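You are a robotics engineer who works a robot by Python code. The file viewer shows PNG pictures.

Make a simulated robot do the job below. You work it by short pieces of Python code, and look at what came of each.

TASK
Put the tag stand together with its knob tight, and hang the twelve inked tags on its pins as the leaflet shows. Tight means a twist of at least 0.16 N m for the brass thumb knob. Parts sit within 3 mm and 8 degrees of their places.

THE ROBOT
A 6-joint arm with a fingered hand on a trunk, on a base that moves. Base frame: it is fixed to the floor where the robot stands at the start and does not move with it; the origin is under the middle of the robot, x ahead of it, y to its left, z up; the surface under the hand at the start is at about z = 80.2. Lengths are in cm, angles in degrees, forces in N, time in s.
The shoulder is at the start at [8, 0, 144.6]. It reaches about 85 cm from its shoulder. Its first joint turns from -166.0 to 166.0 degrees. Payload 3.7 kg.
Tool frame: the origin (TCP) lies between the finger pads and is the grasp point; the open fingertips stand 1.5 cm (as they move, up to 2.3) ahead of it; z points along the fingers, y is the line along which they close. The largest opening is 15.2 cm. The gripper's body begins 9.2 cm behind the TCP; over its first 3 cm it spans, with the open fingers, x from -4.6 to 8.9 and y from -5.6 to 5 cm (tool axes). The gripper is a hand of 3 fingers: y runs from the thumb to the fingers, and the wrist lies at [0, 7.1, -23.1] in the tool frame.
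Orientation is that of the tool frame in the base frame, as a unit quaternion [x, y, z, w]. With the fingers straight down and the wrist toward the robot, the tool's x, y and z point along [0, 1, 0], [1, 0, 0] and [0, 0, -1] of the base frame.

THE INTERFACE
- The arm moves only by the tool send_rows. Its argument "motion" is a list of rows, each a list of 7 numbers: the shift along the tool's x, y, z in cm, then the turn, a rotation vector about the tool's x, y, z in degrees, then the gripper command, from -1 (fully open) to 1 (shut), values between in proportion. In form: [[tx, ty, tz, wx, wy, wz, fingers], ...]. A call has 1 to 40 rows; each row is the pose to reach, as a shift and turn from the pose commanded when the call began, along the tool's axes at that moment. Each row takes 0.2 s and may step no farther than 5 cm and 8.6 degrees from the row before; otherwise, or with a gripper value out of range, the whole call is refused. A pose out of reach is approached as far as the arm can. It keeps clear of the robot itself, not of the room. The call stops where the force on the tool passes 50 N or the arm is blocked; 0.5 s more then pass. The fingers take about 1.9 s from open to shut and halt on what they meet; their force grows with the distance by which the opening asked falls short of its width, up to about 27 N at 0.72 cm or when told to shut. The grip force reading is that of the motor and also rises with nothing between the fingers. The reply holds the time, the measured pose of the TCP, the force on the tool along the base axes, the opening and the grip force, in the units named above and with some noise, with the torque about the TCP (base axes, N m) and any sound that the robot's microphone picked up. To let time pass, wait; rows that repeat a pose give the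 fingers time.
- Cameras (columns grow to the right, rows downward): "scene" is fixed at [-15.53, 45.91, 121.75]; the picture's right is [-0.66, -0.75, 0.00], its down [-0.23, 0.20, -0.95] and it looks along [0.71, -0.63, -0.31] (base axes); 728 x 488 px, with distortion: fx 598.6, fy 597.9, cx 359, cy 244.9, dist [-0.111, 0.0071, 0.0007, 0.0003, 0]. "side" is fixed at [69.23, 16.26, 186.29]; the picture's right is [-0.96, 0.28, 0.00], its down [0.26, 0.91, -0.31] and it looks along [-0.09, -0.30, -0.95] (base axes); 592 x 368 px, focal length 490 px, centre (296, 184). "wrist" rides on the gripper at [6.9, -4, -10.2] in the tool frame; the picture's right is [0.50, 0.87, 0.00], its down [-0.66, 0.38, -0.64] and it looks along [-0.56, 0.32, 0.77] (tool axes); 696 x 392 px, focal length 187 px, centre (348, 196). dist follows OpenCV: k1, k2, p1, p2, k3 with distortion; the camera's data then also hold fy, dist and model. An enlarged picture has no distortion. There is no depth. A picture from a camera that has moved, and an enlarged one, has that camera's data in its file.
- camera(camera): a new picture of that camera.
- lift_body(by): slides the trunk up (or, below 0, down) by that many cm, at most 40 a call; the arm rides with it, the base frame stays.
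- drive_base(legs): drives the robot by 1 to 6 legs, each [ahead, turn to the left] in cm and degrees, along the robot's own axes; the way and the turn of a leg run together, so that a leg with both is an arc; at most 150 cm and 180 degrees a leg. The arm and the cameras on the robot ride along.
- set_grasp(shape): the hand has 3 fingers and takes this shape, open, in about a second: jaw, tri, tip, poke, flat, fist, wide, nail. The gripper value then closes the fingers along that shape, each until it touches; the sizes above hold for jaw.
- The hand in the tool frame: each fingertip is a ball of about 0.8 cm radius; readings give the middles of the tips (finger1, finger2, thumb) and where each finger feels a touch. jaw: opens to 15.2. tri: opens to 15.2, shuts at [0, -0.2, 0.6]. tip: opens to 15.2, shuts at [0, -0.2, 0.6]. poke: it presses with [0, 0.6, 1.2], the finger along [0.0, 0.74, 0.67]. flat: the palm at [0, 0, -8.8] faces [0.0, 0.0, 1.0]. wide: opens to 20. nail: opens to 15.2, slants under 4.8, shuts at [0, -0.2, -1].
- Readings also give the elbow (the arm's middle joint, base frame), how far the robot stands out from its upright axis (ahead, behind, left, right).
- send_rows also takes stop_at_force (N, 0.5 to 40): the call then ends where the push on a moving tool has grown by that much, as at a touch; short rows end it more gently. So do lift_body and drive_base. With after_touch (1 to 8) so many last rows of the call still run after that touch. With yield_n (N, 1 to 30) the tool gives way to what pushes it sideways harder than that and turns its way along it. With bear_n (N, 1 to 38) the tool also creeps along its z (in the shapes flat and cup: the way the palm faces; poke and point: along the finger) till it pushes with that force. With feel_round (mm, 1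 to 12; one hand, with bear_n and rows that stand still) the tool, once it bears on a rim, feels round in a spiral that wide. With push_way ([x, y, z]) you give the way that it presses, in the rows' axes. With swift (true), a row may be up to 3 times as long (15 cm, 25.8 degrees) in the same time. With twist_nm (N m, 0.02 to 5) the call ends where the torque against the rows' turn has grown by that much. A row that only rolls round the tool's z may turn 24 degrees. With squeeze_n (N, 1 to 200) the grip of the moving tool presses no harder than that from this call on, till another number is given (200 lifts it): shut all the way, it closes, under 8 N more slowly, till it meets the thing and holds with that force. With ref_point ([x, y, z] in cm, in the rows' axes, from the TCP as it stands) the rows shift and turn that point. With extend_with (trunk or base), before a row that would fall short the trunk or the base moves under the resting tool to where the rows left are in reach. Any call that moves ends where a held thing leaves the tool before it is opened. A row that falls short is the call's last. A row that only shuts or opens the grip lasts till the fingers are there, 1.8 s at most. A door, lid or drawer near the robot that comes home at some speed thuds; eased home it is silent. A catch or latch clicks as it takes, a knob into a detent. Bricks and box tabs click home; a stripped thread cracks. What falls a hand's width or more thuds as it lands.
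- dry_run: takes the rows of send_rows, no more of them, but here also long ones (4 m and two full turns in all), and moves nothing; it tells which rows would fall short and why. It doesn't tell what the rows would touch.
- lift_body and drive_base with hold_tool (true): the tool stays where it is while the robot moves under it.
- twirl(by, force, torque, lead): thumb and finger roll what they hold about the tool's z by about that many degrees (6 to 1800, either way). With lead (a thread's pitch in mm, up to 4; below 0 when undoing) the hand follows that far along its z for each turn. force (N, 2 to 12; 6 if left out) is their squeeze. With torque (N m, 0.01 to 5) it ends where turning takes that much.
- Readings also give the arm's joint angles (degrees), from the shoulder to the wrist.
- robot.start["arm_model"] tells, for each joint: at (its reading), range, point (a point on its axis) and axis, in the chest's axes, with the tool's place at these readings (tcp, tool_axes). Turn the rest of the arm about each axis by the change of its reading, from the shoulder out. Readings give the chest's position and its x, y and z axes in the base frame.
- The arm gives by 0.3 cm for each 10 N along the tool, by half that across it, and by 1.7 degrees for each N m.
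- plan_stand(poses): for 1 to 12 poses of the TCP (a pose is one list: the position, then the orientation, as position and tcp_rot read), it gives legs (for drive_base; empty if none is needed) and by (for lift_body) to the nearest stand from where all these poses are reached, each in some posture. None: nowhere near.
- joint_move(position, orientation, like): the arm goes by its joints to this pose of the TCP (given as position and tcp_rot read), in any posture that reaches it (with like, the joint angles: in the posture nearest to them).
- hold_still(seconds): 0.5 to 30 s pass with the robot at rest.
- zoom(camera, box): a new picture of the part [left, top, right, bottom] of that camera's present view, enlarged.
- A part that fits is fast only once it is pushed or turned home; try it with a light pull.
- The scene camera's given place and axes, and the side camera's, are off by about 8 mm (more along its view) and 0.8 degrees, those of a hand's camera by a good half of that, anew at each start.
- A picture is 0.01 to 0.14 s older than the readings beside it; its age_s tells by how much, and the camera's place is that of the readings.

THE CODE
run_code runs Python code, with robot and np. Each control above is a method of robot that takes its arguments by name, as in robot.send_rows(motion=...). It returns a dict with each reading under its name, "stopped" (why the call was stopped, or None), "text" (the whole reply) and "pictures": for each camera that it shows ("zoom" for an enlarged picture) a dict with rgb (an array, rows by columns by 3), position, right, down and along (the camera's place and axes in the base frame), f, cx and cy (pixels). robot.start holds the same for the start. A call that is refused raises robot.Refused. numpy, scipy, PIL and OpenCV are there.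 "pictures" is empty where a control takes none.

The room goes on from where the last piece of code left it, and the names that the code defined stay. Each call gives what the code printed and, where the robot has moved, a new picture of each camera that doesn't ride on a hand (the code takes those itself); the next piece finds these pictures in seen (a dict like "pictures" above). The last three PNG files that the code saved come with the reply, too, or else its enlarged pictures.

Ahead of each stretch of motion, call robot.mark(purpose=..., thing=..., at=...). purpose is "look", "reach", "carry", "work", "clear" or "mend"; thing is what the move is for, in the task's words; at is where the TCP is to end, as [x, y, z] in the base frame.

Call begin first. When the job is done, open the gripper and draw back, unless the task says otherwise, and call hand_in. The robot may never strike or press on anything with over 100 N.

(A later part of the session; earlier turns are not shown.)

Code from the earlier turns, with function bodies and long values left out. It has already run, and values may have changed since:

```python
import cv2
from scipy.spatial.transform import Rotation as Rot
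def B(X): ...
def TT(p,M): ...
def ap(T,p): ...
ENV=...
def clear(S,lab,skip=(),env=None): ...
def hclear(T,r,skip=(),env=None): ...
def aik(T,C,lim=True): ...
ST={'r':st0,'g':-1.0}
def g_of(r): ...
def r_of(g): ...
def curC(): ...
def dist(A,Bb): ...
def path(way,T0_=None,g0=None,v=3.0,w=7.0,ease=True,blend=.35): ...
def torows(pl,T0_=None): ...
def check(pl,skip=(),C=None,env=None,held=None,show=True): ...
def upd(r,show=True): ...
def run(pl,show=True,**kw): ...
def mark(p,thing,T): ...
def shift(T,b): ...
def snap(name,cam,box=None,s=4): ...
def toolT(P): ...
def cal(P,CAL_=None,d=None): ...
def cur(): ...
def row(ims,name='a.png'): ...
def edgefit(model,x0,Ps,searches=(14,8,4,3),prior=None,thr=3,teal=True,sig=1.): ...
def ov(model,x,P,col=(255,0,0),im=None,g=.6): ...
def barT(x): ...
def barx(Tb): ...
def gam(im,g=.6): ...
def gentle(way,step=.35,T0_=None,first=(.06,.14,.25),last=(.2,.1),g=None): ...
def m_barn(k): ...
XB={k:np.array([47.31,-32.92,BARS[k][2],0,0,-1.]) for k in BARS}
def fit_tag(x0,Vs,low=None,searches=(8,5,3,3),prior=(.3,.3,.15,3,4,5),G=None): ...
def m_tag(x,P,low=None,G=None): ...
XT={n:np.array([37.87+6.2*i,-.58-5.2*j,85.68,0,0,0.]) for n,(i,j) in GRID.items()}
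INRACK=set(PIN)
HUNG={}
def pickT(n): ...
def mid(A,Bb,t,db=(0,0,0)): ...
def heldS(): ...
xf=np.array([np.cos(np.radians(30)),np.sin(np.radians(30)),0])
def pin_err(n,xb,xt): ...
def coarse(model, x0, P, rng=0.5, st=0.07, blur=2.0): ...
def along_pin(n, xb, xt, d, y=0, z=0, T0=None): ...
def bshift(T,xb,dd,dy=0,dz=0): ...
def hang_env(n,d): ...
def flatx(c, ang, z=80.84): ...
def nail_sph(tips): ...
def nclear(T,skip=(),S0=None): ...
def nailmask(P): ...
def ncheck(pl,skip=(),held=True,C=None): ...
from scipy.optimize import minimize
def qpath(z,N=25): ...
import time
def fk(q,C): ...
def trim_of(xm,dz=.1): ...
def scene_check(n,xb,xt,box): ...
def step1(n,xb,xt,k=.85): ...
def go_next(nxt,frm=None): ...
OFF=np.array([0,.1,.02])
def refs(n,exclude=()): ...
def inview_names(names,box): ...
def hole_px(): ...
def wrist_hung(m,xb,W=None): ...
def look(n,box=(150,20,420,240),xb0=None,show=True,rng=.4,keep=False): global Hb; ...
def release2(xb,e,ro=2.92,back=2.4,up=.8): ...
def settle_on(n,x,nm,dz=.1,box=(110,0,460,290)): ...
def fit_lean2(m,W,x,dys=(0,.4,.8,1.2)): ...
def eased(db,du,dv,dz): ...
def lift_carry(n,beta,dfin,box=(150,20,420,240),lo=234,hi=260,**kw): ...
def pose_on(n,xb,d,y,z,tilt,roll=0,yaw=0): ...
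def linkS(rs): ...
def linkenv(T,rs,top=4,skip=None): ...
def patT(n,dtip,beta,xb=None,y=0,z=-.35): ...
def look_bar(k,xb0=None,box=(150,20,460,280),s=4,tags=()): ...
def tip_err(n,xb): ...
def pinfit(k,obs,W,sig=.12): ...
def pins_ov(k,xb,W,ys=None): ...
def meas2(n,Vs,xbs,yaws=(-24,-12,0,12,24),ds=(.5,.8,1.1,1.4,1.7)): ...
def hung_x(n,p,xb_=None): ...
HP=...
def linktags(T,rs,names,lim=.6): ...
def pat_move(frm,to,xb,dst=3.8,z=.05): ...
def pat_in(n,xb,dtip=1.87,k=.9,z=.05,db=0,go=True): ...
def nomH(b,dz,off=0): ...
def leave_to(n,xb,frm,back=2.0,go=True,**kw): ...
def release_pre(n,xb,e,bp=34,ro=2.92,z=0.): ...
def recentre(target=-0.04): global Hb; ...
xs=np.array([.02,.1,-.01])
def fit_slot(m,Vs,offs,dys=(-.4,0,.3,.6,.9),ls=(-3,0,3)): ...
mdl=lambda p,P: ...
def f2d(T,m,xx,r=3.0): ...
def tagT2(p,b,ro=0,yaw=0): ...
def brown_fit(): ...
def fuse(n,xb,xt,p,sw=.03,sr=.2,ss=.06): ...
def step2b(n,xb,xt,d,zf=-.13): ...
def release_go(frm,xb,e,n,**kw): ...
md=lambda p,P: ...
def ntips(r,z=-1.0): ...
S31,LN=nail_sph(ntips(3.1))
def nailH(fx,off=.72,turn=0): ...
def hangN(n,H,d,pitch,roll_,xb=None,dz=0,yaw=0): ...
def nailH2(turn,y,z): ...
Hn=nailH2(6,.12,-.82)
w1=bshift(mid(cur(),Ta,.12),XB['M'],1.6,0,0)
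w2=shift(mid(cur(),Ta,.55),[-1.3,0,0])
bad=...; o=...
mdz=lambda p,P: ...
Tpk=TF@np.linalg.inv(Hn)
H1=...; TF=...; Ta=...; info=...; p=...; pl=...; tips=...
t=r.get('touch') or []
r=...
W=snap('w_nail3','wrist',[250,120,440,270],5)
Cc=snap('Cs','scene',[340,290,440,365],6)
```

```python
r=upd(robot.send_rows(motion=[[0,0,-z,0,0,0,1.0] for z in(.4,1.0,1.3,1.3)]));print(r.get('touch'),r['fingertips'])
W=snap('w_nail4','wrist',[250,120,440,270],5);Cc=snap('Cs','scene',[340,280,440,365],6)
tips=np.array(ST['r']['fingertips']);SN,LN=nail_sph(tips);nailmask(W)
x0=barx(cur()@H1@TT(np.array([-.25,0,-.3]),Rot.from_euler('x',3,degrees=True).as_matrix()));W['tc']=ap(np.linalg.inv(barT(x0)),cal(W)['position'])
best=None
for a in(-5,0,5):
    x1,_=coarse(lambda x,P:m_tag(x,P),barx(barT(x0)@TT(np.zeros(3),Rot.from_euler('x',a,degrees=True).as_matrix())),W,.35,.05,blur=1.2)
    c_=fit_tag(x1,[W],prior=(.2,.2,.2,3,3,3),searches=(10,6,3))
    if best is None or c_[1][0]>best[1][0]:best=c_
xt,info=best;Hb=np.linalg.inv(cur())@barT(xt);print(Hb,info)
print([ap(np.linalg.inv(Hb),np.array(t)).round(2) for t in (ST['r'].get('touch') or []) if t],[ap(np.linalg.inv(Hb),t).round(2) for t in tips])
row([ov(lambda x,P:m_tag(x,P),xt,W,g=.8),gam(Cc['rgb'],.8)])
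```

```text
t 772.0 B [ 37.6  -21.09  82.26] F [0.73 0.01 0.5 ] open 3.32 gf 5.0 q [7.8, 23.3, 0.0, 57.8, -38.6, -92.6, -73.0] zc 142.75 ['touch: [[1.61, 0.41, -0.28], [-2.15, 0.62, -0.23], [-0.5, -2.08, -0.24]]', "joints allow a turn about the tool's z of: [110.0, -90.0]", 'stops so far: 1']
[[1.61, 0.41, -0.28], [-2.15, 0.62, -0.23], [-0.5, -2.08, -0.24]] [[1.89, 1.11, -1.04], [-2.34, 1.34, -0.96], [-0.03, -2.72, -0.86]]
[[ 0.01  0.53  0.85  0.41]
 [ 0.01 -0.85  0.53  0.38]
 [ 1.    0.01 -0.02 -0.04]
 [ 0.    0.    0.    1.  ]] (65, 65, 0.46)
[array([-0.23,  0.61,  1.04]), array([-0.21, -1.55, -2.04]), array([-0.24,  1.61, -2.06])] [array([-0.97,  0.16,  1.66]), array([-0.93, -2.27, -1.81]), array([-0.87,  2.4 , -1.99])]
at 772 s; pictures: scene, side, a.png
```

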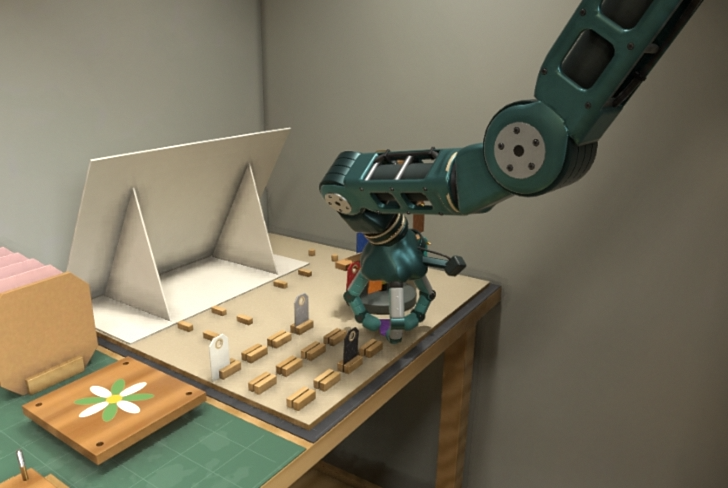

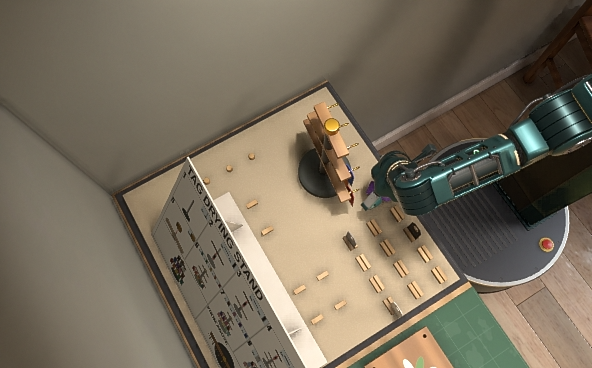

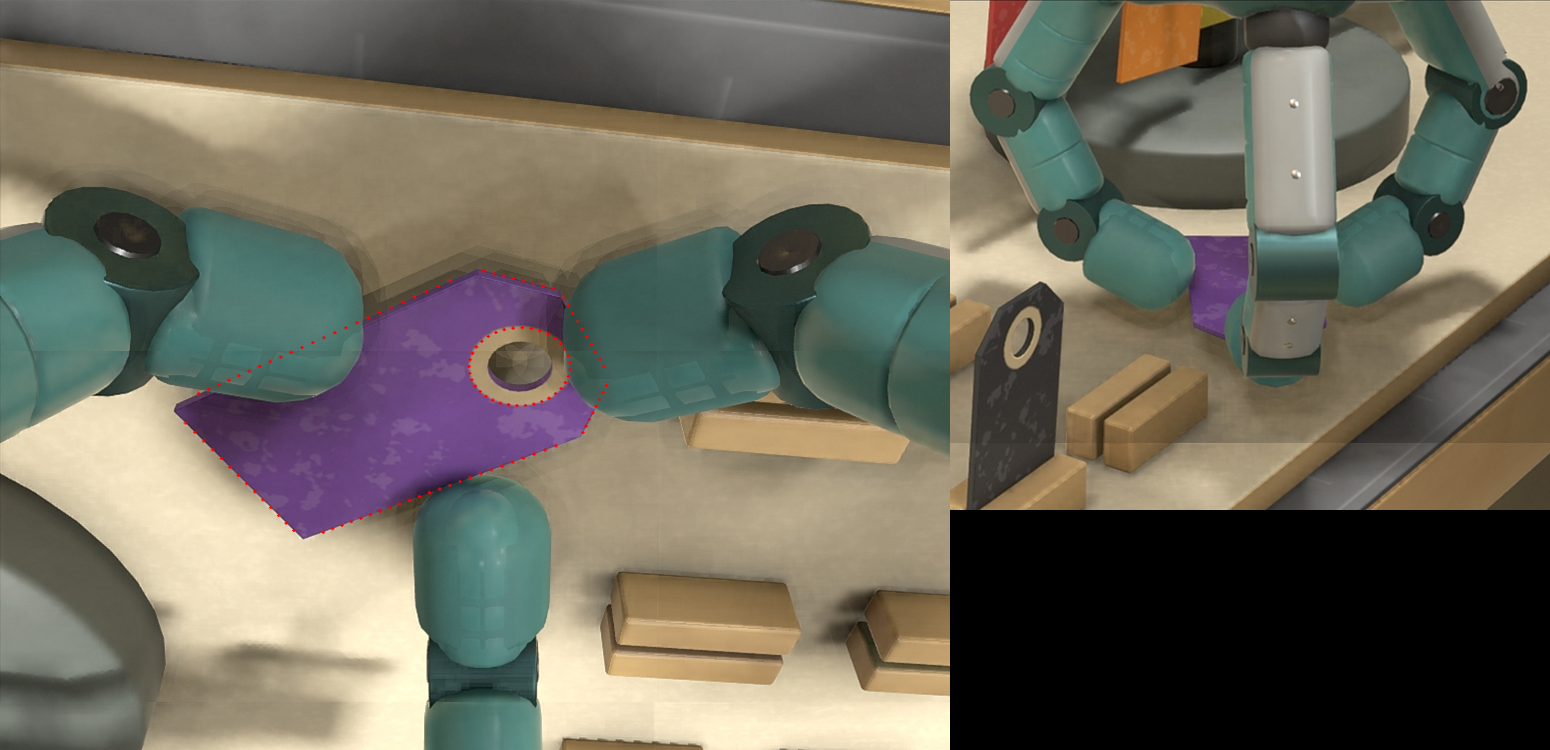

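```python
C=curC();T0=cur();PIT,ROL=12,0
Ta=shift(T0,[-.4,-.3,4.5]);Tp1=hangN('purple',Hb,5.4,PIT,ROL,dz=0);Tp2=hangN('purple',Hb,3.3,PIT,ROL)
qa=aik(Ta,C);qb=aik(Tp1,C);print(qa.round(),qb.round(),dist(fk(qb,C)[0],Tp1))
E2={k:ENV[k] for k in ENV if k in('table','wall','spP','base','post','black')+tuple(HUNG) or k[:2] in('pL','pM','pS') or k[:3]=='bar'}
HS=heldS()[[0,4,20,24,25,26]];SA=np.vstack([SN,HS]);LA_=LN+['held']*len(HS)
def costz(z,show=False):
    Q=qpath(z,15);c=0;Ts=[fk(q,C)[0] for q in Q];P=np.array([B(T[:3,3]) for T in Ts]);mn=[]
    for T in Ts[1:-1]:
        S=SA.copy();S[:,:3]=ap(T,S[:,:3]);cl=clear(S,LA_,env=E2);mn.append(cl[0]);c+=sum(max(0,2.0-d)**2 for d,_,_ in cl[:4])*6
    c+=(np.maximum(0,36.5-P[:,0])**2).sum()*2+(np.maximum(0,P[:,2]-97)**2).sum()*.5
    c+=(np.diff(P,axis=0)**2).sum()*.5+sum(dist(a,b)[1]**2 for a,b in zip(Ts,Ts[1:]))*.004+(np.maximum(0,Q[:,4]+25)**2).sum()*.1+(np.maximum(0,-Q[:,4]-109)**2).sum()*.3
    if show:
        for q,p_,T in zip(Q,P,Ts):print(q.round(),p_.round(1),B(T[:3,2]).round(2))
        print(sorted(mn)[:4])
    return c
t0=time.time();print(costz(np.zeros(12),True))
s=minimize(costz,np.zeros(12),method='BFGS',options=dict(maxiter=40,eps=.05));print(s.x.round(1),s.fun,time.time()-t0);costz(s.x,True)
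```

```text
[   8.   21.   72.  -39. -101.  -81.] [ 52.   4.  86.  60. -86. -15.] (np.float64(0.017794683604015205), np.float64(0.006971358076920138))
[   8.   21.   72.  -39. -101.  -81.] [ 37.1 -21.4  86.7] [-0. -0. -1.]
[  11.   20.   73.  -32. -100.  -76.] [ 37.3 -20.9  85.6] [ 0.08  0.09 -0.99]
[ 14.  18.  74. -25. -99. -71.] [ 37.6 -20.5  84.8] [ 0.17  0.18 -0.97]
[ 18.  17.  75. -18. -98. -67.] [ 38.1 -20.1  84.5] [ 0.27  0.24 -0.93]
[ 21.  16.  76. -11. -97. -62.] [ 38.6 -19.9  84.4] [ 0.36  0.29 -0.88]
[ 24.  15.  77.  -4. -96. -57.] [ 39.2 -19.8  84.7] [ 0.46  0.32 -0.83]
[ 27.  13.  78.   3. -95. -53.] [ 39.9 -20.   85.3] [ 0.56  0.33 -0.76]
[ 30.  12.  79.  10. -94. -48.] [ 40.4 -20.4  86.1] [ 0.65  0.33 -0.69]
[ 33.  11.  80.  17. -92. -43.] [ 40.9 -21.1  87.2] [ 0.73  0.3  -0.61]
[ 36.  10.  81.  24. -91. -39.] [ 41.3 -22.1  88.5] [ 0.8   0.26 -0.54]
[ 39.   9.  82.  32. -90. -34.] [ 41.6 -23.2  89.9] [ 0.86  0.2  -0.47]
[ 42.   7.  83.  39. -89. -29.] [ 41.6 -24.6  91.4] [ 0.91  0.14 -0.4 ]
[ 45.   6.  84.  46. -88. -25.] [ 41.4 -26.2  93. ] [ 0.94  0.06 -0.33]
[ 49.   5.  85.  53. -87. -20.] [ 40.9 -27.9  94.6] [ 0.96 -0.02 -0.27]
[ 52.   4.  86.  60. -86. -15.] [ 40.2 -29.7  96.2] [ 0.97 -0.1  -0.22]
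[(-0.01, 'pL4', 'f24'), (0.18, 'pL4', 'f24'), (0.45, 'pL4', 'f24'), (0.56, 'pL4', 'f25')]
156.4856912641912
[ 5.2 -2.1  8.1 -0.8 -2.9  0.7 -3.6 -2.8  5.3 -3.1 -1.8  3.6] 22.756576322803397 24.900259733200073
[   8.   21.   72.  -39. -101.  -81.] [ 37.1 -21.4  86.7] [-0. -0. -1.]
[  11.   18.   77.  -34. -102.  -74.] [ 37.1 -21.3  86.4] [ 0.11  0.05 -0.99]
[  14.   15.   81.  -28. -102.  -68.] [ 37.1 -21.3  86.4] [ 0.22  0.1  -0.97]
[  17.   13.   85.  -22. -101.  -63.] [ 37.2 -21.5  86.6] [ 0.33  0.14 -0.93]
[  21.   12.   87.  -15. -101.  -58.] [ 37.5 -21.9  86.9] [ 0.42  0.17 -0.89]
[  26.   11.   88.   -7. -100.  -54.] [ 37.9 -22.5  87.3] [ 0.52  0.21 -0.83]
[ 30.  10.  88.   1. -98. -50.] [ 38.4 -23.3  87.9] [ 0.61  0.23 -0.76]
[ 35.  10.  87.   9. -96. -47.] [ 39.1 -24.5  88.7] [ 0.7   0.23 -0.67]
[ 40.  10.  85.  18. -95. -44.] [ 39.8 -25.9  89.8] [ 0.78  0.22 -0.58]
[ 44.  10.  84.  26. -93. -41.] [ 40.3 -27.3  91. ] [ 0.85  0.18 -0.49]
[ 47.  10.  83.  34. -91. -37.] [ 40.6 -28.6  92.3] [ 0.91  0.13 -0.4 ]
[ 49.   9.  82.  41. -89. -32.] [ 40.7 -29.6  93.5] [ 0.94  0.06 -0.33]
[ 50.   7.  83.  48. -88. -27.] [ 40.7 -30.   94.5] [ 0.96  0.   -0.28]
[ 51.   6.  84.  54. -87. -21.] [ 40.5 -30.   95.4] [ 0.97 -0.05 -0.24]
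[ 52.   4.  86.  60. -86. -15.] [ 40.2 -29.7  96.2] [ 0.97 -0.1  -0.22]
[(1.26, 'pL4', 'f25'), (1.38, 'pL4', 'f26'), (1.74, 'pL4', 'f26'), (1.86, 'pM2', 'f19')]
at 772 s; pictures: none, as the robot has not moved
```

```python
Tc_=cur();Q=qpath(s.x,13)
way=[(shift(Tc_,[-.2,-.1,2.2]),None),(shift(Ta,[0,0,-.7]),None)]+[(fk(q,C)[0],None) for q in Q[1:-1]]+[(Tp1,None),(Tp2,None)]
pl=path(way,v=1.7,w=6.5);pl+=[pl[-1]]
o,bad=ncheck(pl)
d=robot.dry_run(motion=torows(pl[:40]));print(d['text'])
if not bad and o[0][0]>.5 and len(pl)<=40:
    mark('carry','purple tag',hangN('purple',Hb,1.2,PIT,ROL))
    r=run(pl);print(r.get('touch'),r['fingertips'],dist(cur(),Tp2))
    W=snap('w_full','wrist');xe=barx(cur()@Hb);W['tc']=ap(np.linalg.inv(barT(xe)),cal(W)['position'])
    im=ov(lambda x,P:m_tag(x,P),xe,W,col=(255,255,0),g=.8);im=ov(m_barn('M'),XB['M'],W,im=im,col=(0,0,255))
    row([cv2.resize(im,None,fx=2,fy=2)])
```

```text
29 unreach [] [(0.64, 'pM2', 'held', 27), (1.06, 'pM2', 'f1', 27), (1.19, 'pL4', 'f2', 4), (1.63, 'hbrown', 'f1', 0), (1.67, 'red', 'f2', 0), (1.84, 'hbrown', 'held', 0), (1.96, 'pL3', 'f2', 12)] 
 q [   8.    4.   60.  -39. -102.  -79.] [ 51.  23.  88.  60. -83. -15.] step [3. 2. 5. 5. 3. 4.]
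every row is in reach
fingertips at the last pose, as now bent (base frame): [[48.1, -17.8, 98.5], [47.8, -20.3, 95.1], [47.1, -15.7, 95.0]]
t 778.2 B [ 42.38 -29.76  96.15] F [-0.44 -1.23  0.  ] open 3.24 gf 4.8 q [49.2, 6.4, 0.0, 81.7, 60.3, -83.5, -15.2] zc 142.75 ['touch: [[1.5, 0.52, -0.29], [-2.1, 0.61, -0.15], [-0.54, -2.24, -0.2]]', "joints allow a turn about the tool's z of: [150.0, -140.0]", 'stops so far: 1']
[[1.5, 0.52, -0.29], [-2.1, 0.61, -0.15], [-0.54, -2.24, -0.2]] [[1.84, 1.13, -1.08], [-2.24, 1.32, -1.04], [-0.03, -2.72, -0.86]] (np.float64(0.3375531194656464), np.float64(0.26194955489079613))
at 778 s; pictures: scene, side, a.png
```

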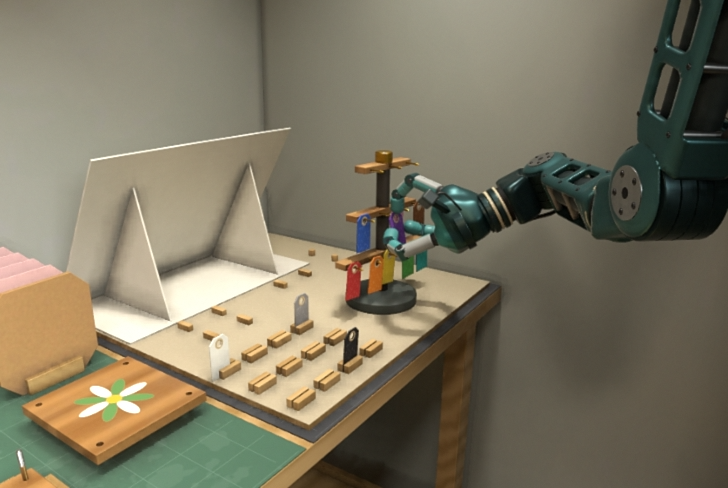

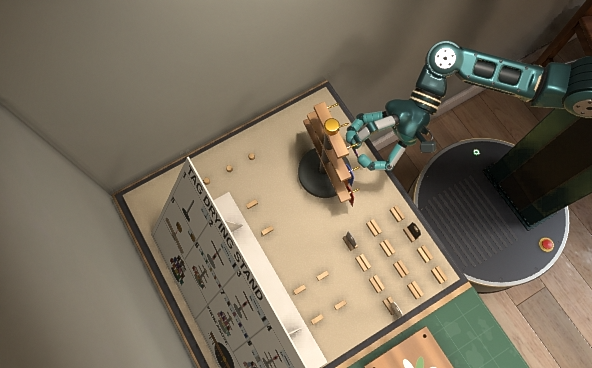

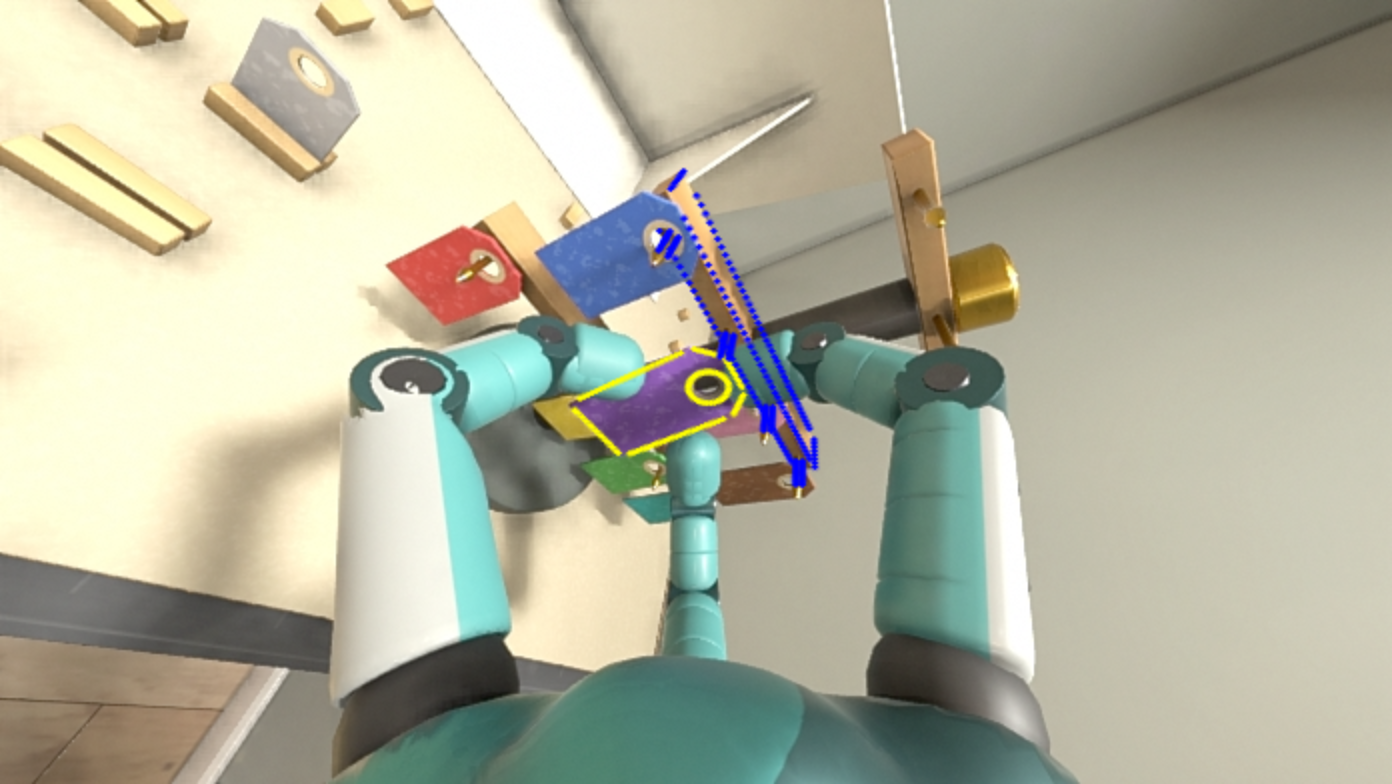

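```python
def lookN2(n,xb0=None):
    global Hb,SN,LN
    SN,LN=nail_sph(np.array(ST['r']['fingertips']))
    W=snap('w_last','wrist',[275,75,425,260],6);nailmask(W);T=toolT(W)
    x0=barx(T@Hb);W['tc']=ap(np.linalg.inv(barT(x0)),cal(W)['position'])
    xt,i2=fit_tag(x0,[W],prior=(.1,.1,.1,2,2,2),searches=(8,5,3));Hb=np.linalg.inv(T)@barT(xt);print(i2,Hb[:3,3])
    return W,xt
W,xt=lookN2('purple');row([ov(lambda x,P:m_tag(x,P),xt,W,col=(255,255,0),im=pins_ov('M',XB['M'],W))],'a.png')
Cc=snap('Cs','scene',[350,170,450,270],6);row([gam(Cc['rgb'],.7)],'b.png');print(pin_err('purple',XB['M'],xt))
```

```text
(68, 70, 0.47) [ 0.44  0.3  -0.04]
[ 3.28  0.24 -0.32]
at 778 s; pictures: a.png, b.png
```

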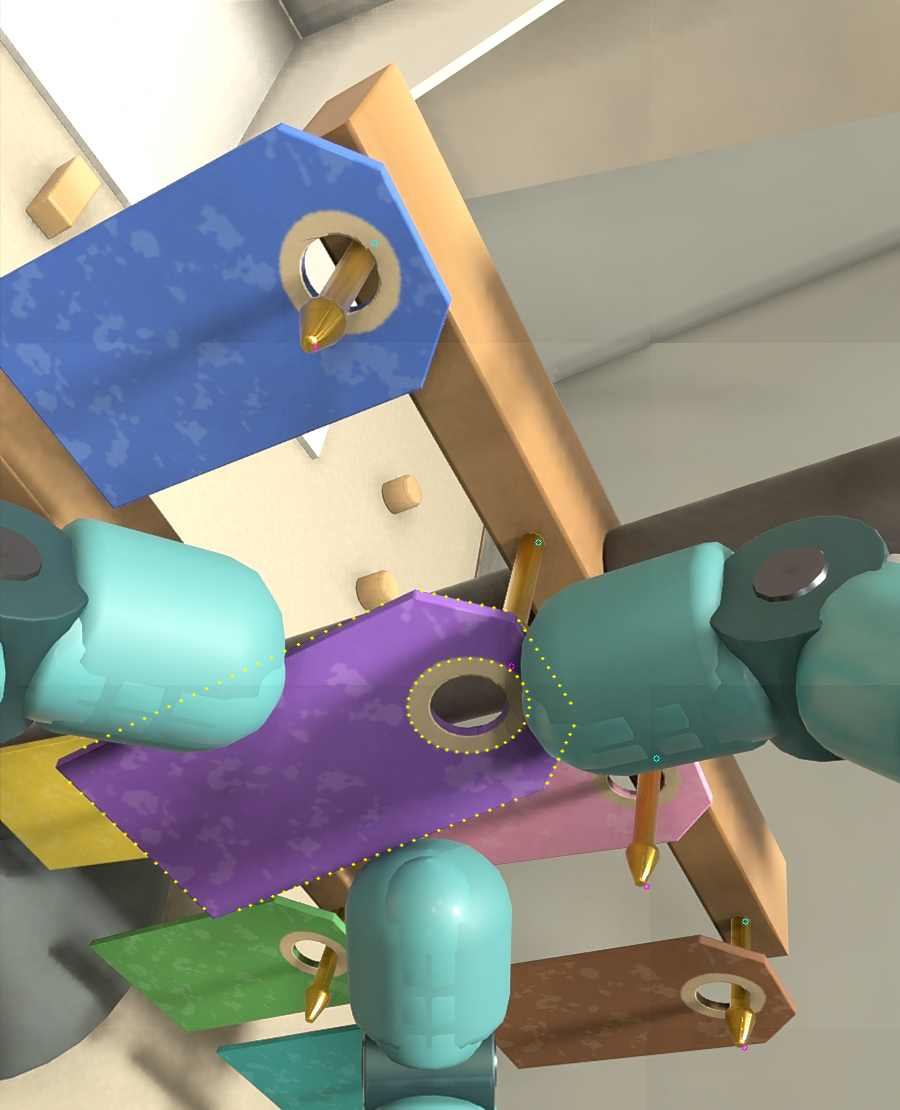

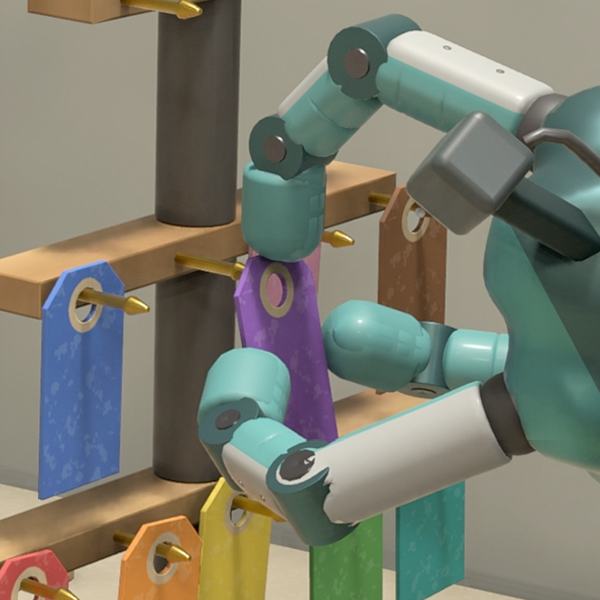

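```python
xb=pinfit('M',[(6.63,np.array([311,345])),(-2.21,np.array([640,882])),(-6.63,np.array([741,1043]))],W,sig=.2);print(pin_err('purple',xb,xt))
p=scene_check('purple',xb,xt,[335,165,450,270]);xb=fuse('purple',xb,xt,p)
```

```text
[ 0.08 -0.   -0.07 -0.05] [-0.1 -0.1  1.   0.1 -0.8 -0.1  0.4 -0.  -0.3 -0.1]
[ 3.36  0.23 -0.25]
scene: tag right/up of the wrist estimate [-0.02  0.03] (103, 109, 0.52) (71, 72, 0.37)
ray [ 0.71 -0.56 -0.43] shift [-0.    0.01  0.01] res [-0.1  0.2 -0.   0.3 -0.4] d,y,z [ 3.36  0.23 -0.24] [ 0.08 -0.01 -0.08  0.    0.   -0.05]
at 778 s; pictures: b.png
```

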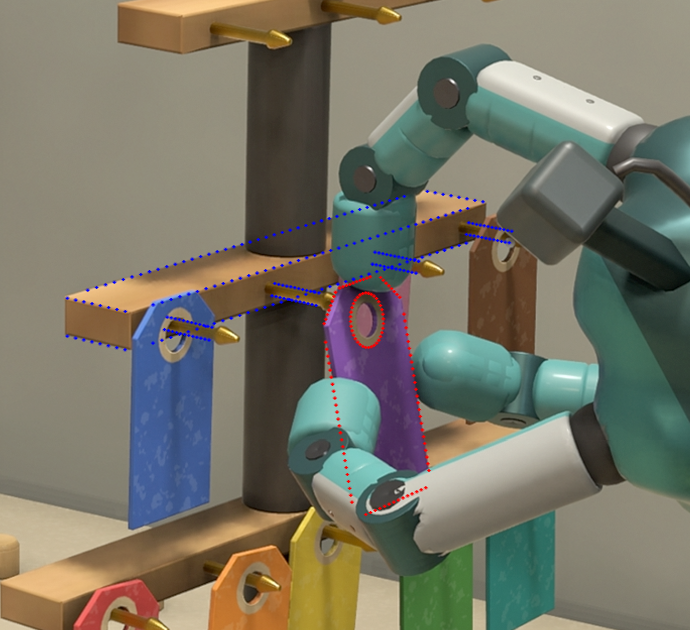

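```python
r=step1('purple',xb,xt,k=.95)
W,xt=lookN2('purple');row([ov(lambda x,P:m_tag(x,P),xt,W,col=(255,255,0),im=pins_ov('M',xb,W))],'a.png');print(pin_err('purple',xb,xt))
Cc=snap('Cz','scene',[370,195,410,235],6);row([cv2.resize(gam(Cc['rgb'],.6),None,fx=3,fy=3,interpolation=cv2.INTER_CUBIC)],'b.png')
```

```text
(65, 69, 0.31) [ 0.43  0.31 -0.03]
[ 2.58 -0.07  0.17]
at 780 s; pictures: scene, side, a.png, b.png
```

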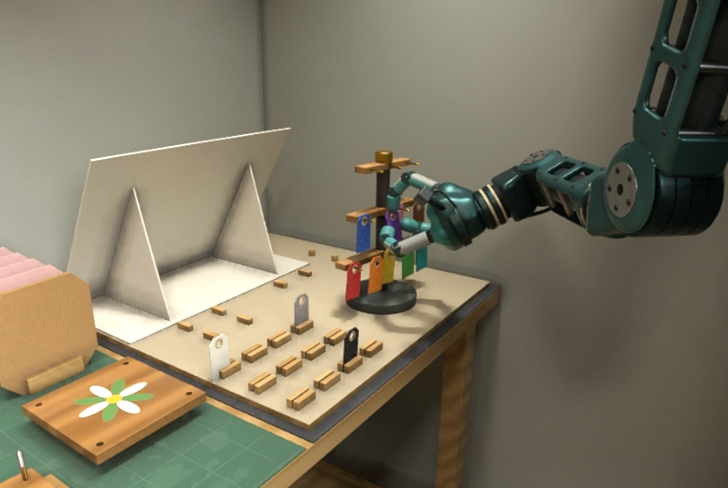

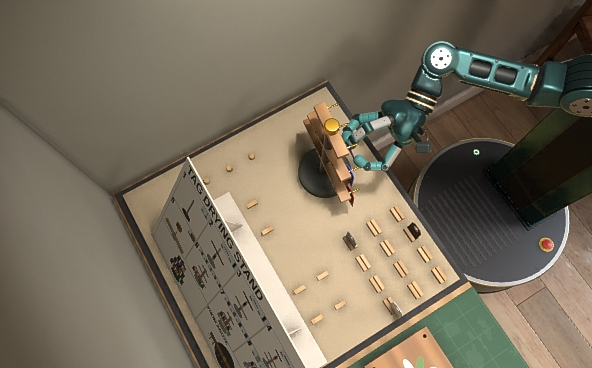

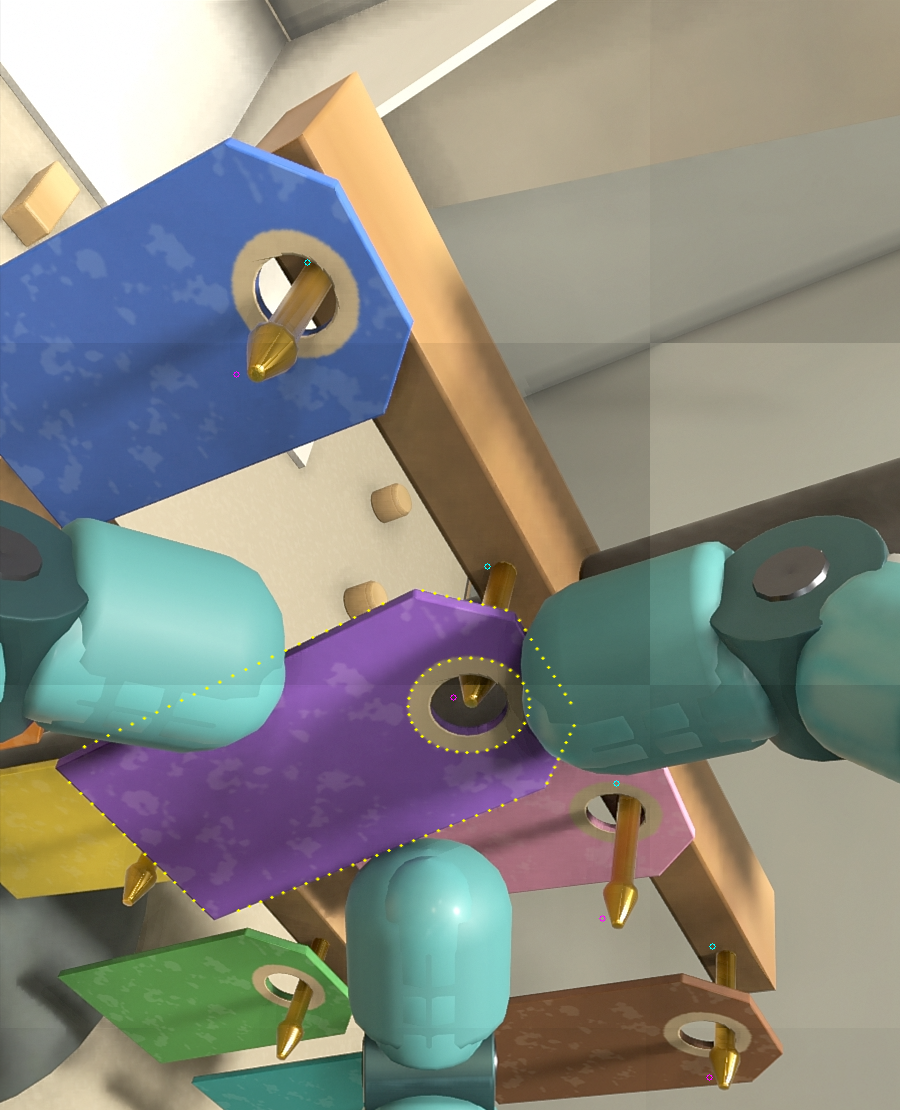

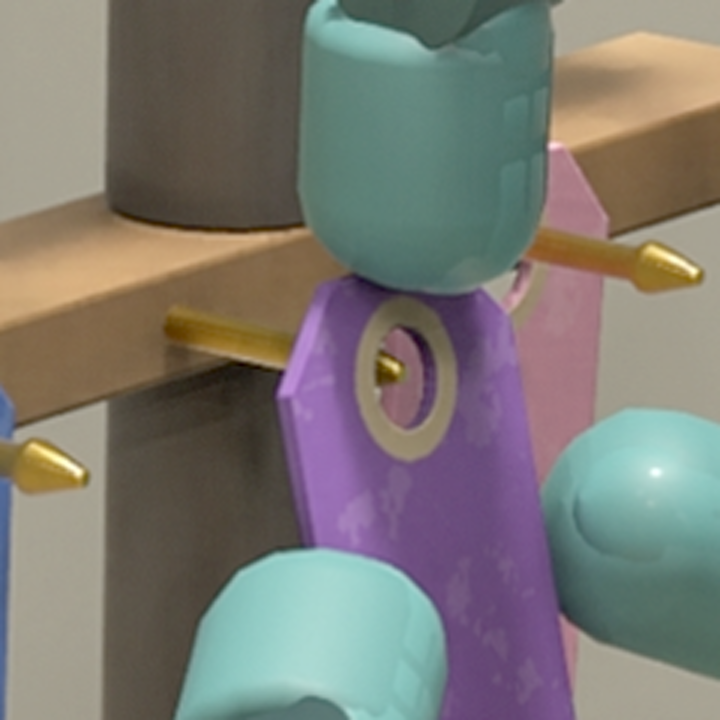

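```python
xb=pinfit('M',[(6.63,np.array([257,374])),(2.21,np.array([472,700])),(-2.21,np.array([618,923])),(-6.63,np.array([724,1085]))],W,sig=.2);e=pin_err('purple',xb,xt);print(e)
T=along_pin('purple',xb,xt,1.15,0,-.13);print(nclear(T)[:4],nclear(T,(),nail_sph(ntips(3.05))[0])[:4])
if np.hypot(e[1],e[2])<.2:
    r=step2b('purple',xb,xt,1.15);print(r.get('touch'))
    W,xt=lookN2('purple');row([ov(lambda x,P:m_tag(x,P),xt,W,col=(255,255,0),im=pins_ov('M',xb,W))],'a.png');print(pin_err('purple',xb,xt))
    Cc=snap('Cz','scene',[365,195,405,235],6);row([cv2.resize(gam(Cc['rgb'],.6),None,fx=3,fy=3,interpolation=cv2.INTER_CUBIC)],'b.png')
```

```text
[-0.   -0.08  0.14 -0.31] [ 0.  -0.3 -0.1  0.6  0.   0.2 -0.1 -0.5 -0.  -0.4  0.7 -0.8]
[ 2.52  0.   -0.05]
[(0.48, 'pM2', 'f19'), (0.89, 'blue', 'th9'), (0.92, 'pM1', 'f28'), (1.04, 'pink', 'f29')] [(0.97, 'pM1', 'f28'), (0.99, 'pink', 'f29'), (1.01, 'blue', 'th9'), (1.09, 'pS1', 'f15')]
t 782.1 B [ 44.59 -30.53  96.3 ] F [-0.47  0.54  0.1 ] open 3.29 gf 5.3 q [46.9, 9.8, 0.0, 77.7, 60.3, -81.3, -14.6] zc 142.75 ['touch: [[1.47, 0.65, -0.4], [-2.05, 0.61, -0.21], [-0.46, -2.16, -0.19]]', "joints allow a turn about the tool's z of: [140.0, -140.0]", 'stops so far: 1']
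[[1.47, 0.65, -0.4], [-2.05, 0.61, -0.21], [-0.46, -2.16, -0.19]]
(68, 69, 0.58) [ 0.37  0.33 -0.01]
[ 1.1  -0.05 -0.07]
at 782 s; pictures: scene, side, a.png, b.png
```

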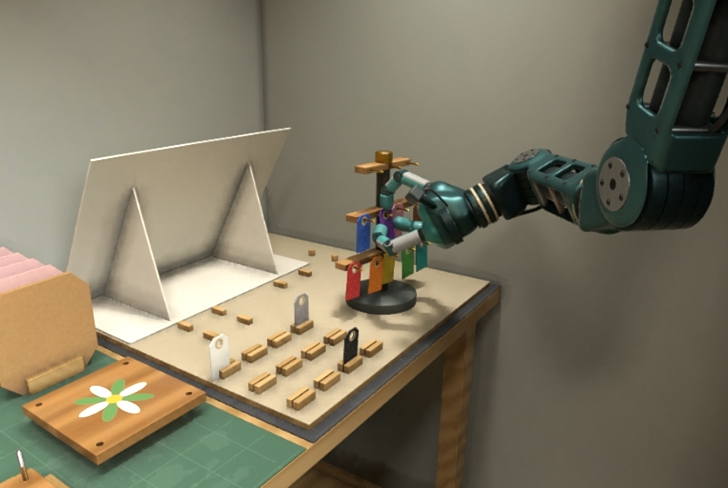

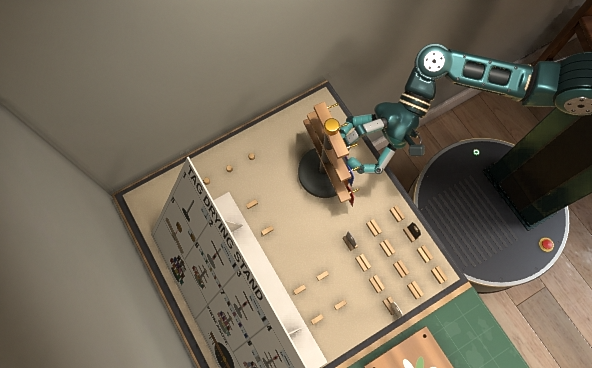

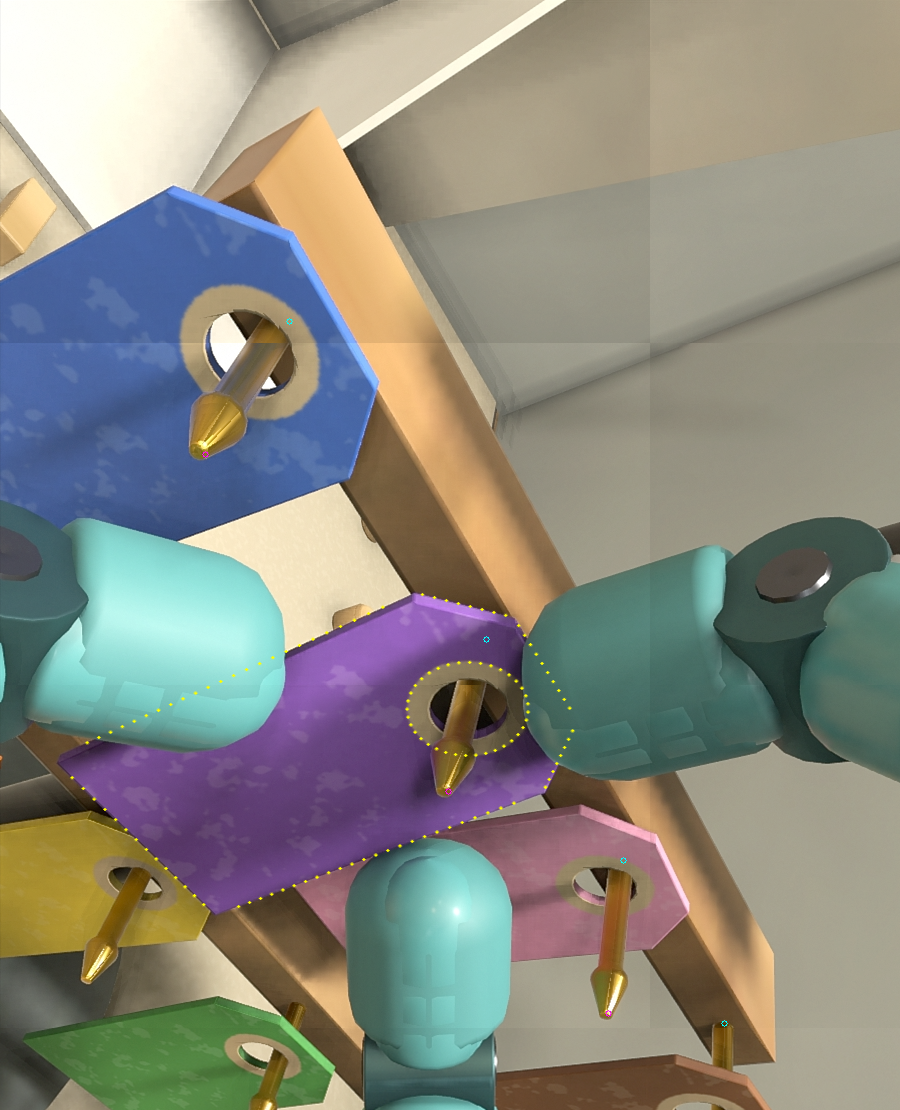

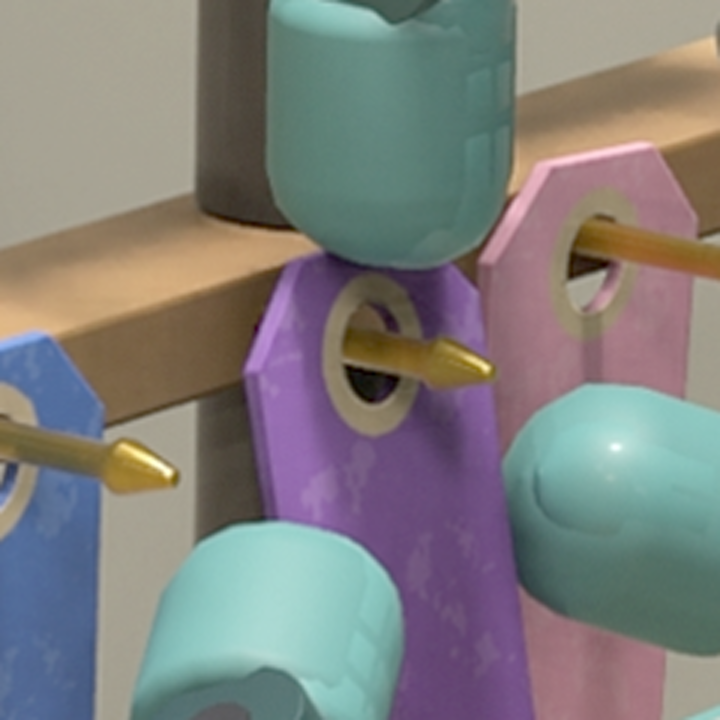

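```python
Tc_=cur();g=g_of(3.05);C=curC()
rel=[(bshift(Tc_,xb,0,0,-.06),g),(bshift(Tc_,xb,0,0,-.06),g),(bshift(Tc_,xb,.1),g),(bshift(Tc_,xb,.5),g),(bshift(Tc_,xb,1.3),g),(bshift(Tc_,xb,2.4,0,.05),g),(bshift(Tc_,xb,3.6,.1,.1),g)]
HP['purple']=np.array([1.1,0,-.28,0,0,0.]);hang_env('purple',1.1)
Cc=snap('Cr','scene',[200,285,390,415],5)
for m in sorted(INRACK):XT[m]=fit_slot(m,[Cc],[xs],dys=(0,.4,.8,1.2))
PT=-xf*1.46+np.array([0,0,.6])
Tp=shift(pickT('black'),OFF);Tg=shift(Tp,[0,0,5.5]);print(min(hclear(Tg,r_)[0] for r_ in(2.3,4,5.5,7,8.4)))
qa=aik(rel[-1][0],C);qb=aik(Tg,C);print(qa.round(),qb.round())
SA,LA_=nail_sph(ntips(3.05));E2={k:ENV[k] for k in ENV if k in('table','wall','spP','base','post','black','grey')+tuple(HUNG) or k[:2] in('pL','pM','pS') or k[:3]=='bar'}
def costz(z,show=False):
    Q=qpath(z,15);c=0;Ts=[fk(q,C)[0] for q in Q];P=np.array([B(T[:3,3]) for T in Ts]);mn=[]
    for T in Ts[1:-1]:
        S=SA.copy();S[:,:3]=ap(T,S[:,:3]);cl=clear(S,LA_,env=E2);mn.append(cl[0]);c+=sum(max(0,2.4-d)**2 for d,_,_ in cl[:4])*6
    c+=(np.diff(P,axis=0)**2).sum()*.5+sum(dist(a,b)[1]**2 for a,b in zip(Ts,Ts[1:]))*.01+(np.maximum(0,Q[:,4]+35)**2).sum()*.1+(np.maximum(0,-Q[:,4]-109)**2).sum()*.3
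    if show:
        for q,p_,T in zip(Q,P,Ts):print(q.round(),p_.round(1),B(T[:3,2]).round(2))
        print(sorted(mn)[:4])
    return c
s=minimize(costz,np.zeros(12),method='BFGS',options=dict(maxiter=35,eps=.05));print(s.x.round(1),s.fun);costz(s.x,True)
Q=qpath(s.x,13);p2=path([(fk(q,C)[0],None) for q in Q[1:-1]]+[(Tg,None)],T0_=rel[-1][0],g0=g,v=2.6,w=7.5)
SN,LN=nail_sph(ntips(3.05));o,bad=ncheck(p2,held=False);print(robot.dry_run(motion=torows(rel+p2))['text'])
```

```text
black [(array([ 0.07, -3.61,  0.56]), (102, 103, 0.45)), (array([ 0.07, -3.61,  0.54]), (100, 102, 0.46))]
grey [(array([-0.04,  0.14,  0.22]), (106, 106, 0.28)), (array([-0.04,  0.13,  0.22]), (105, 106, 0.28))]
white [(array([1.17, 0.17, 0.84]), (105, 106, 0.42)), (array([1.16, 0.2 , 0.84]), (103, 105, 0.43))]
(3.2, 'black', 'th9')
[ 51.   5.  85.  60. -85. -15.] [-10. -10. 110. -47. -63. -94.]
[10.2 -2.1 10.3 -0.1 -2.8 -7.4  0.5 -0.3 -1.   0.1 -0.3  0. ] 38.776764894835935
[ 51.   5.  85.  60. -85. -15.] [ 40.9 -29.8  96.5] [ 0.97 -0.09 -0.22]
[ 49.   3.  88.  53. -85. -22.] [ 40.7 -28.4  96. ] [ 0.97 -0.05 -0.22]
[ 47.   1.  92.  45. -84. -29.] [ 40.3 -27.   95.6] [ 0.97  0.   -0.24]
[ 45.  -0.  96.  37. -83. -37.] [ 39.9 -25.6  95.2] [ 0.96  0.06 -0.26]
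[ 42.  -2.  99.  30. -82. -43.] [ 39.5 -24.3  94.8] [ 0.95  0.12 -0.3 ]
[ 39.  -3. 102.  22. -80. -50.] [ 39.1 -22.9  94.5] [ 0.92  0.17 -0.36]
[ 35.  -4. 105.  14. -79. -56.] [ 38.8 -21.6  94.1] [ 0.88  0.21 -0.42]
[ 31.  -5. 108.   7. -77. -62.] [ 38.5 -20.3  93.8] [ 0.84  0.24 -0.49]
[ 26.  -6. 110.  -1. -75. -67.] [ 38.2 -18.9  93.4] [ 0.78  0.26 -0.57]
[ 21.  -7. 111.  -9. -74. -72.] [ 37.9 -17.6  93. ] [ 0.73  0.26 -0.64]
[ 15.  -7. 112. -16. -72. -77.] [ 37.6 -16.2  92.5] [ 0.66  0.24 -0.71]
[  9.  -8. 112. -24. -70. -82.] [ 37.2 -14.8  91.9] [ 0.6   0.2  -0.77]
[  3.  -9. 112. -32. -67. -86.] [ 36.8 -13.5  91.4] [ 0.55  0.15 -0.82]
[ -3. -10. 111. -39. -65. -90.] [ 36.4 -12.1  91. ] [ 0.5   0.08 -0.86]
[-10. -10. 110. -47. -63. -94.] [ 36.  -10.8  90.9] [ 0.47  0.   -0.88]
[(2.87, 'pM3', 'f19'), (2.9, 'pM3', 'f27'), (2.99, 'pM2', 'f27'), (2.99, 'pM2', 'f29')]
26 unreach [] [(2.67, 'pM2', 'f1', 0), (2.84, 'pS2', 'f1', 0), (2.88, 'pM3', 'f1', 3), (2.89, 'pM3', 'f2', 10), (2.9, 'pM2', 'f2', 3), (3.16, 'pM1', 'f2', 0), (4.25, 'purple', 'f2', 8)] 
 q [-10. -10.  86. -47. -85. -94.] [ 50.   4. 112.  58. -63. -17.] step [4. 1. 2. 4. 1. 4.]
would fall short: row 33 (row 33: joint 4 at its end (1 is at the shoulder); short by 0.3 cm and 114.0 degrees; another posture of the arm reaches the last pose; with extend_with the robot looks for a place from which the rows are in reach)
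fingertips at the last pose, as now bent (base frame): [[35.4, -1.6, 90.8], [37.8, 1.3, 92.3], [39.1, -3.1, 92.3]]
at 782 s; pictures: scene, side, 3141_zoom.png, 3142_zoom.png, 3143_zoom.png
```

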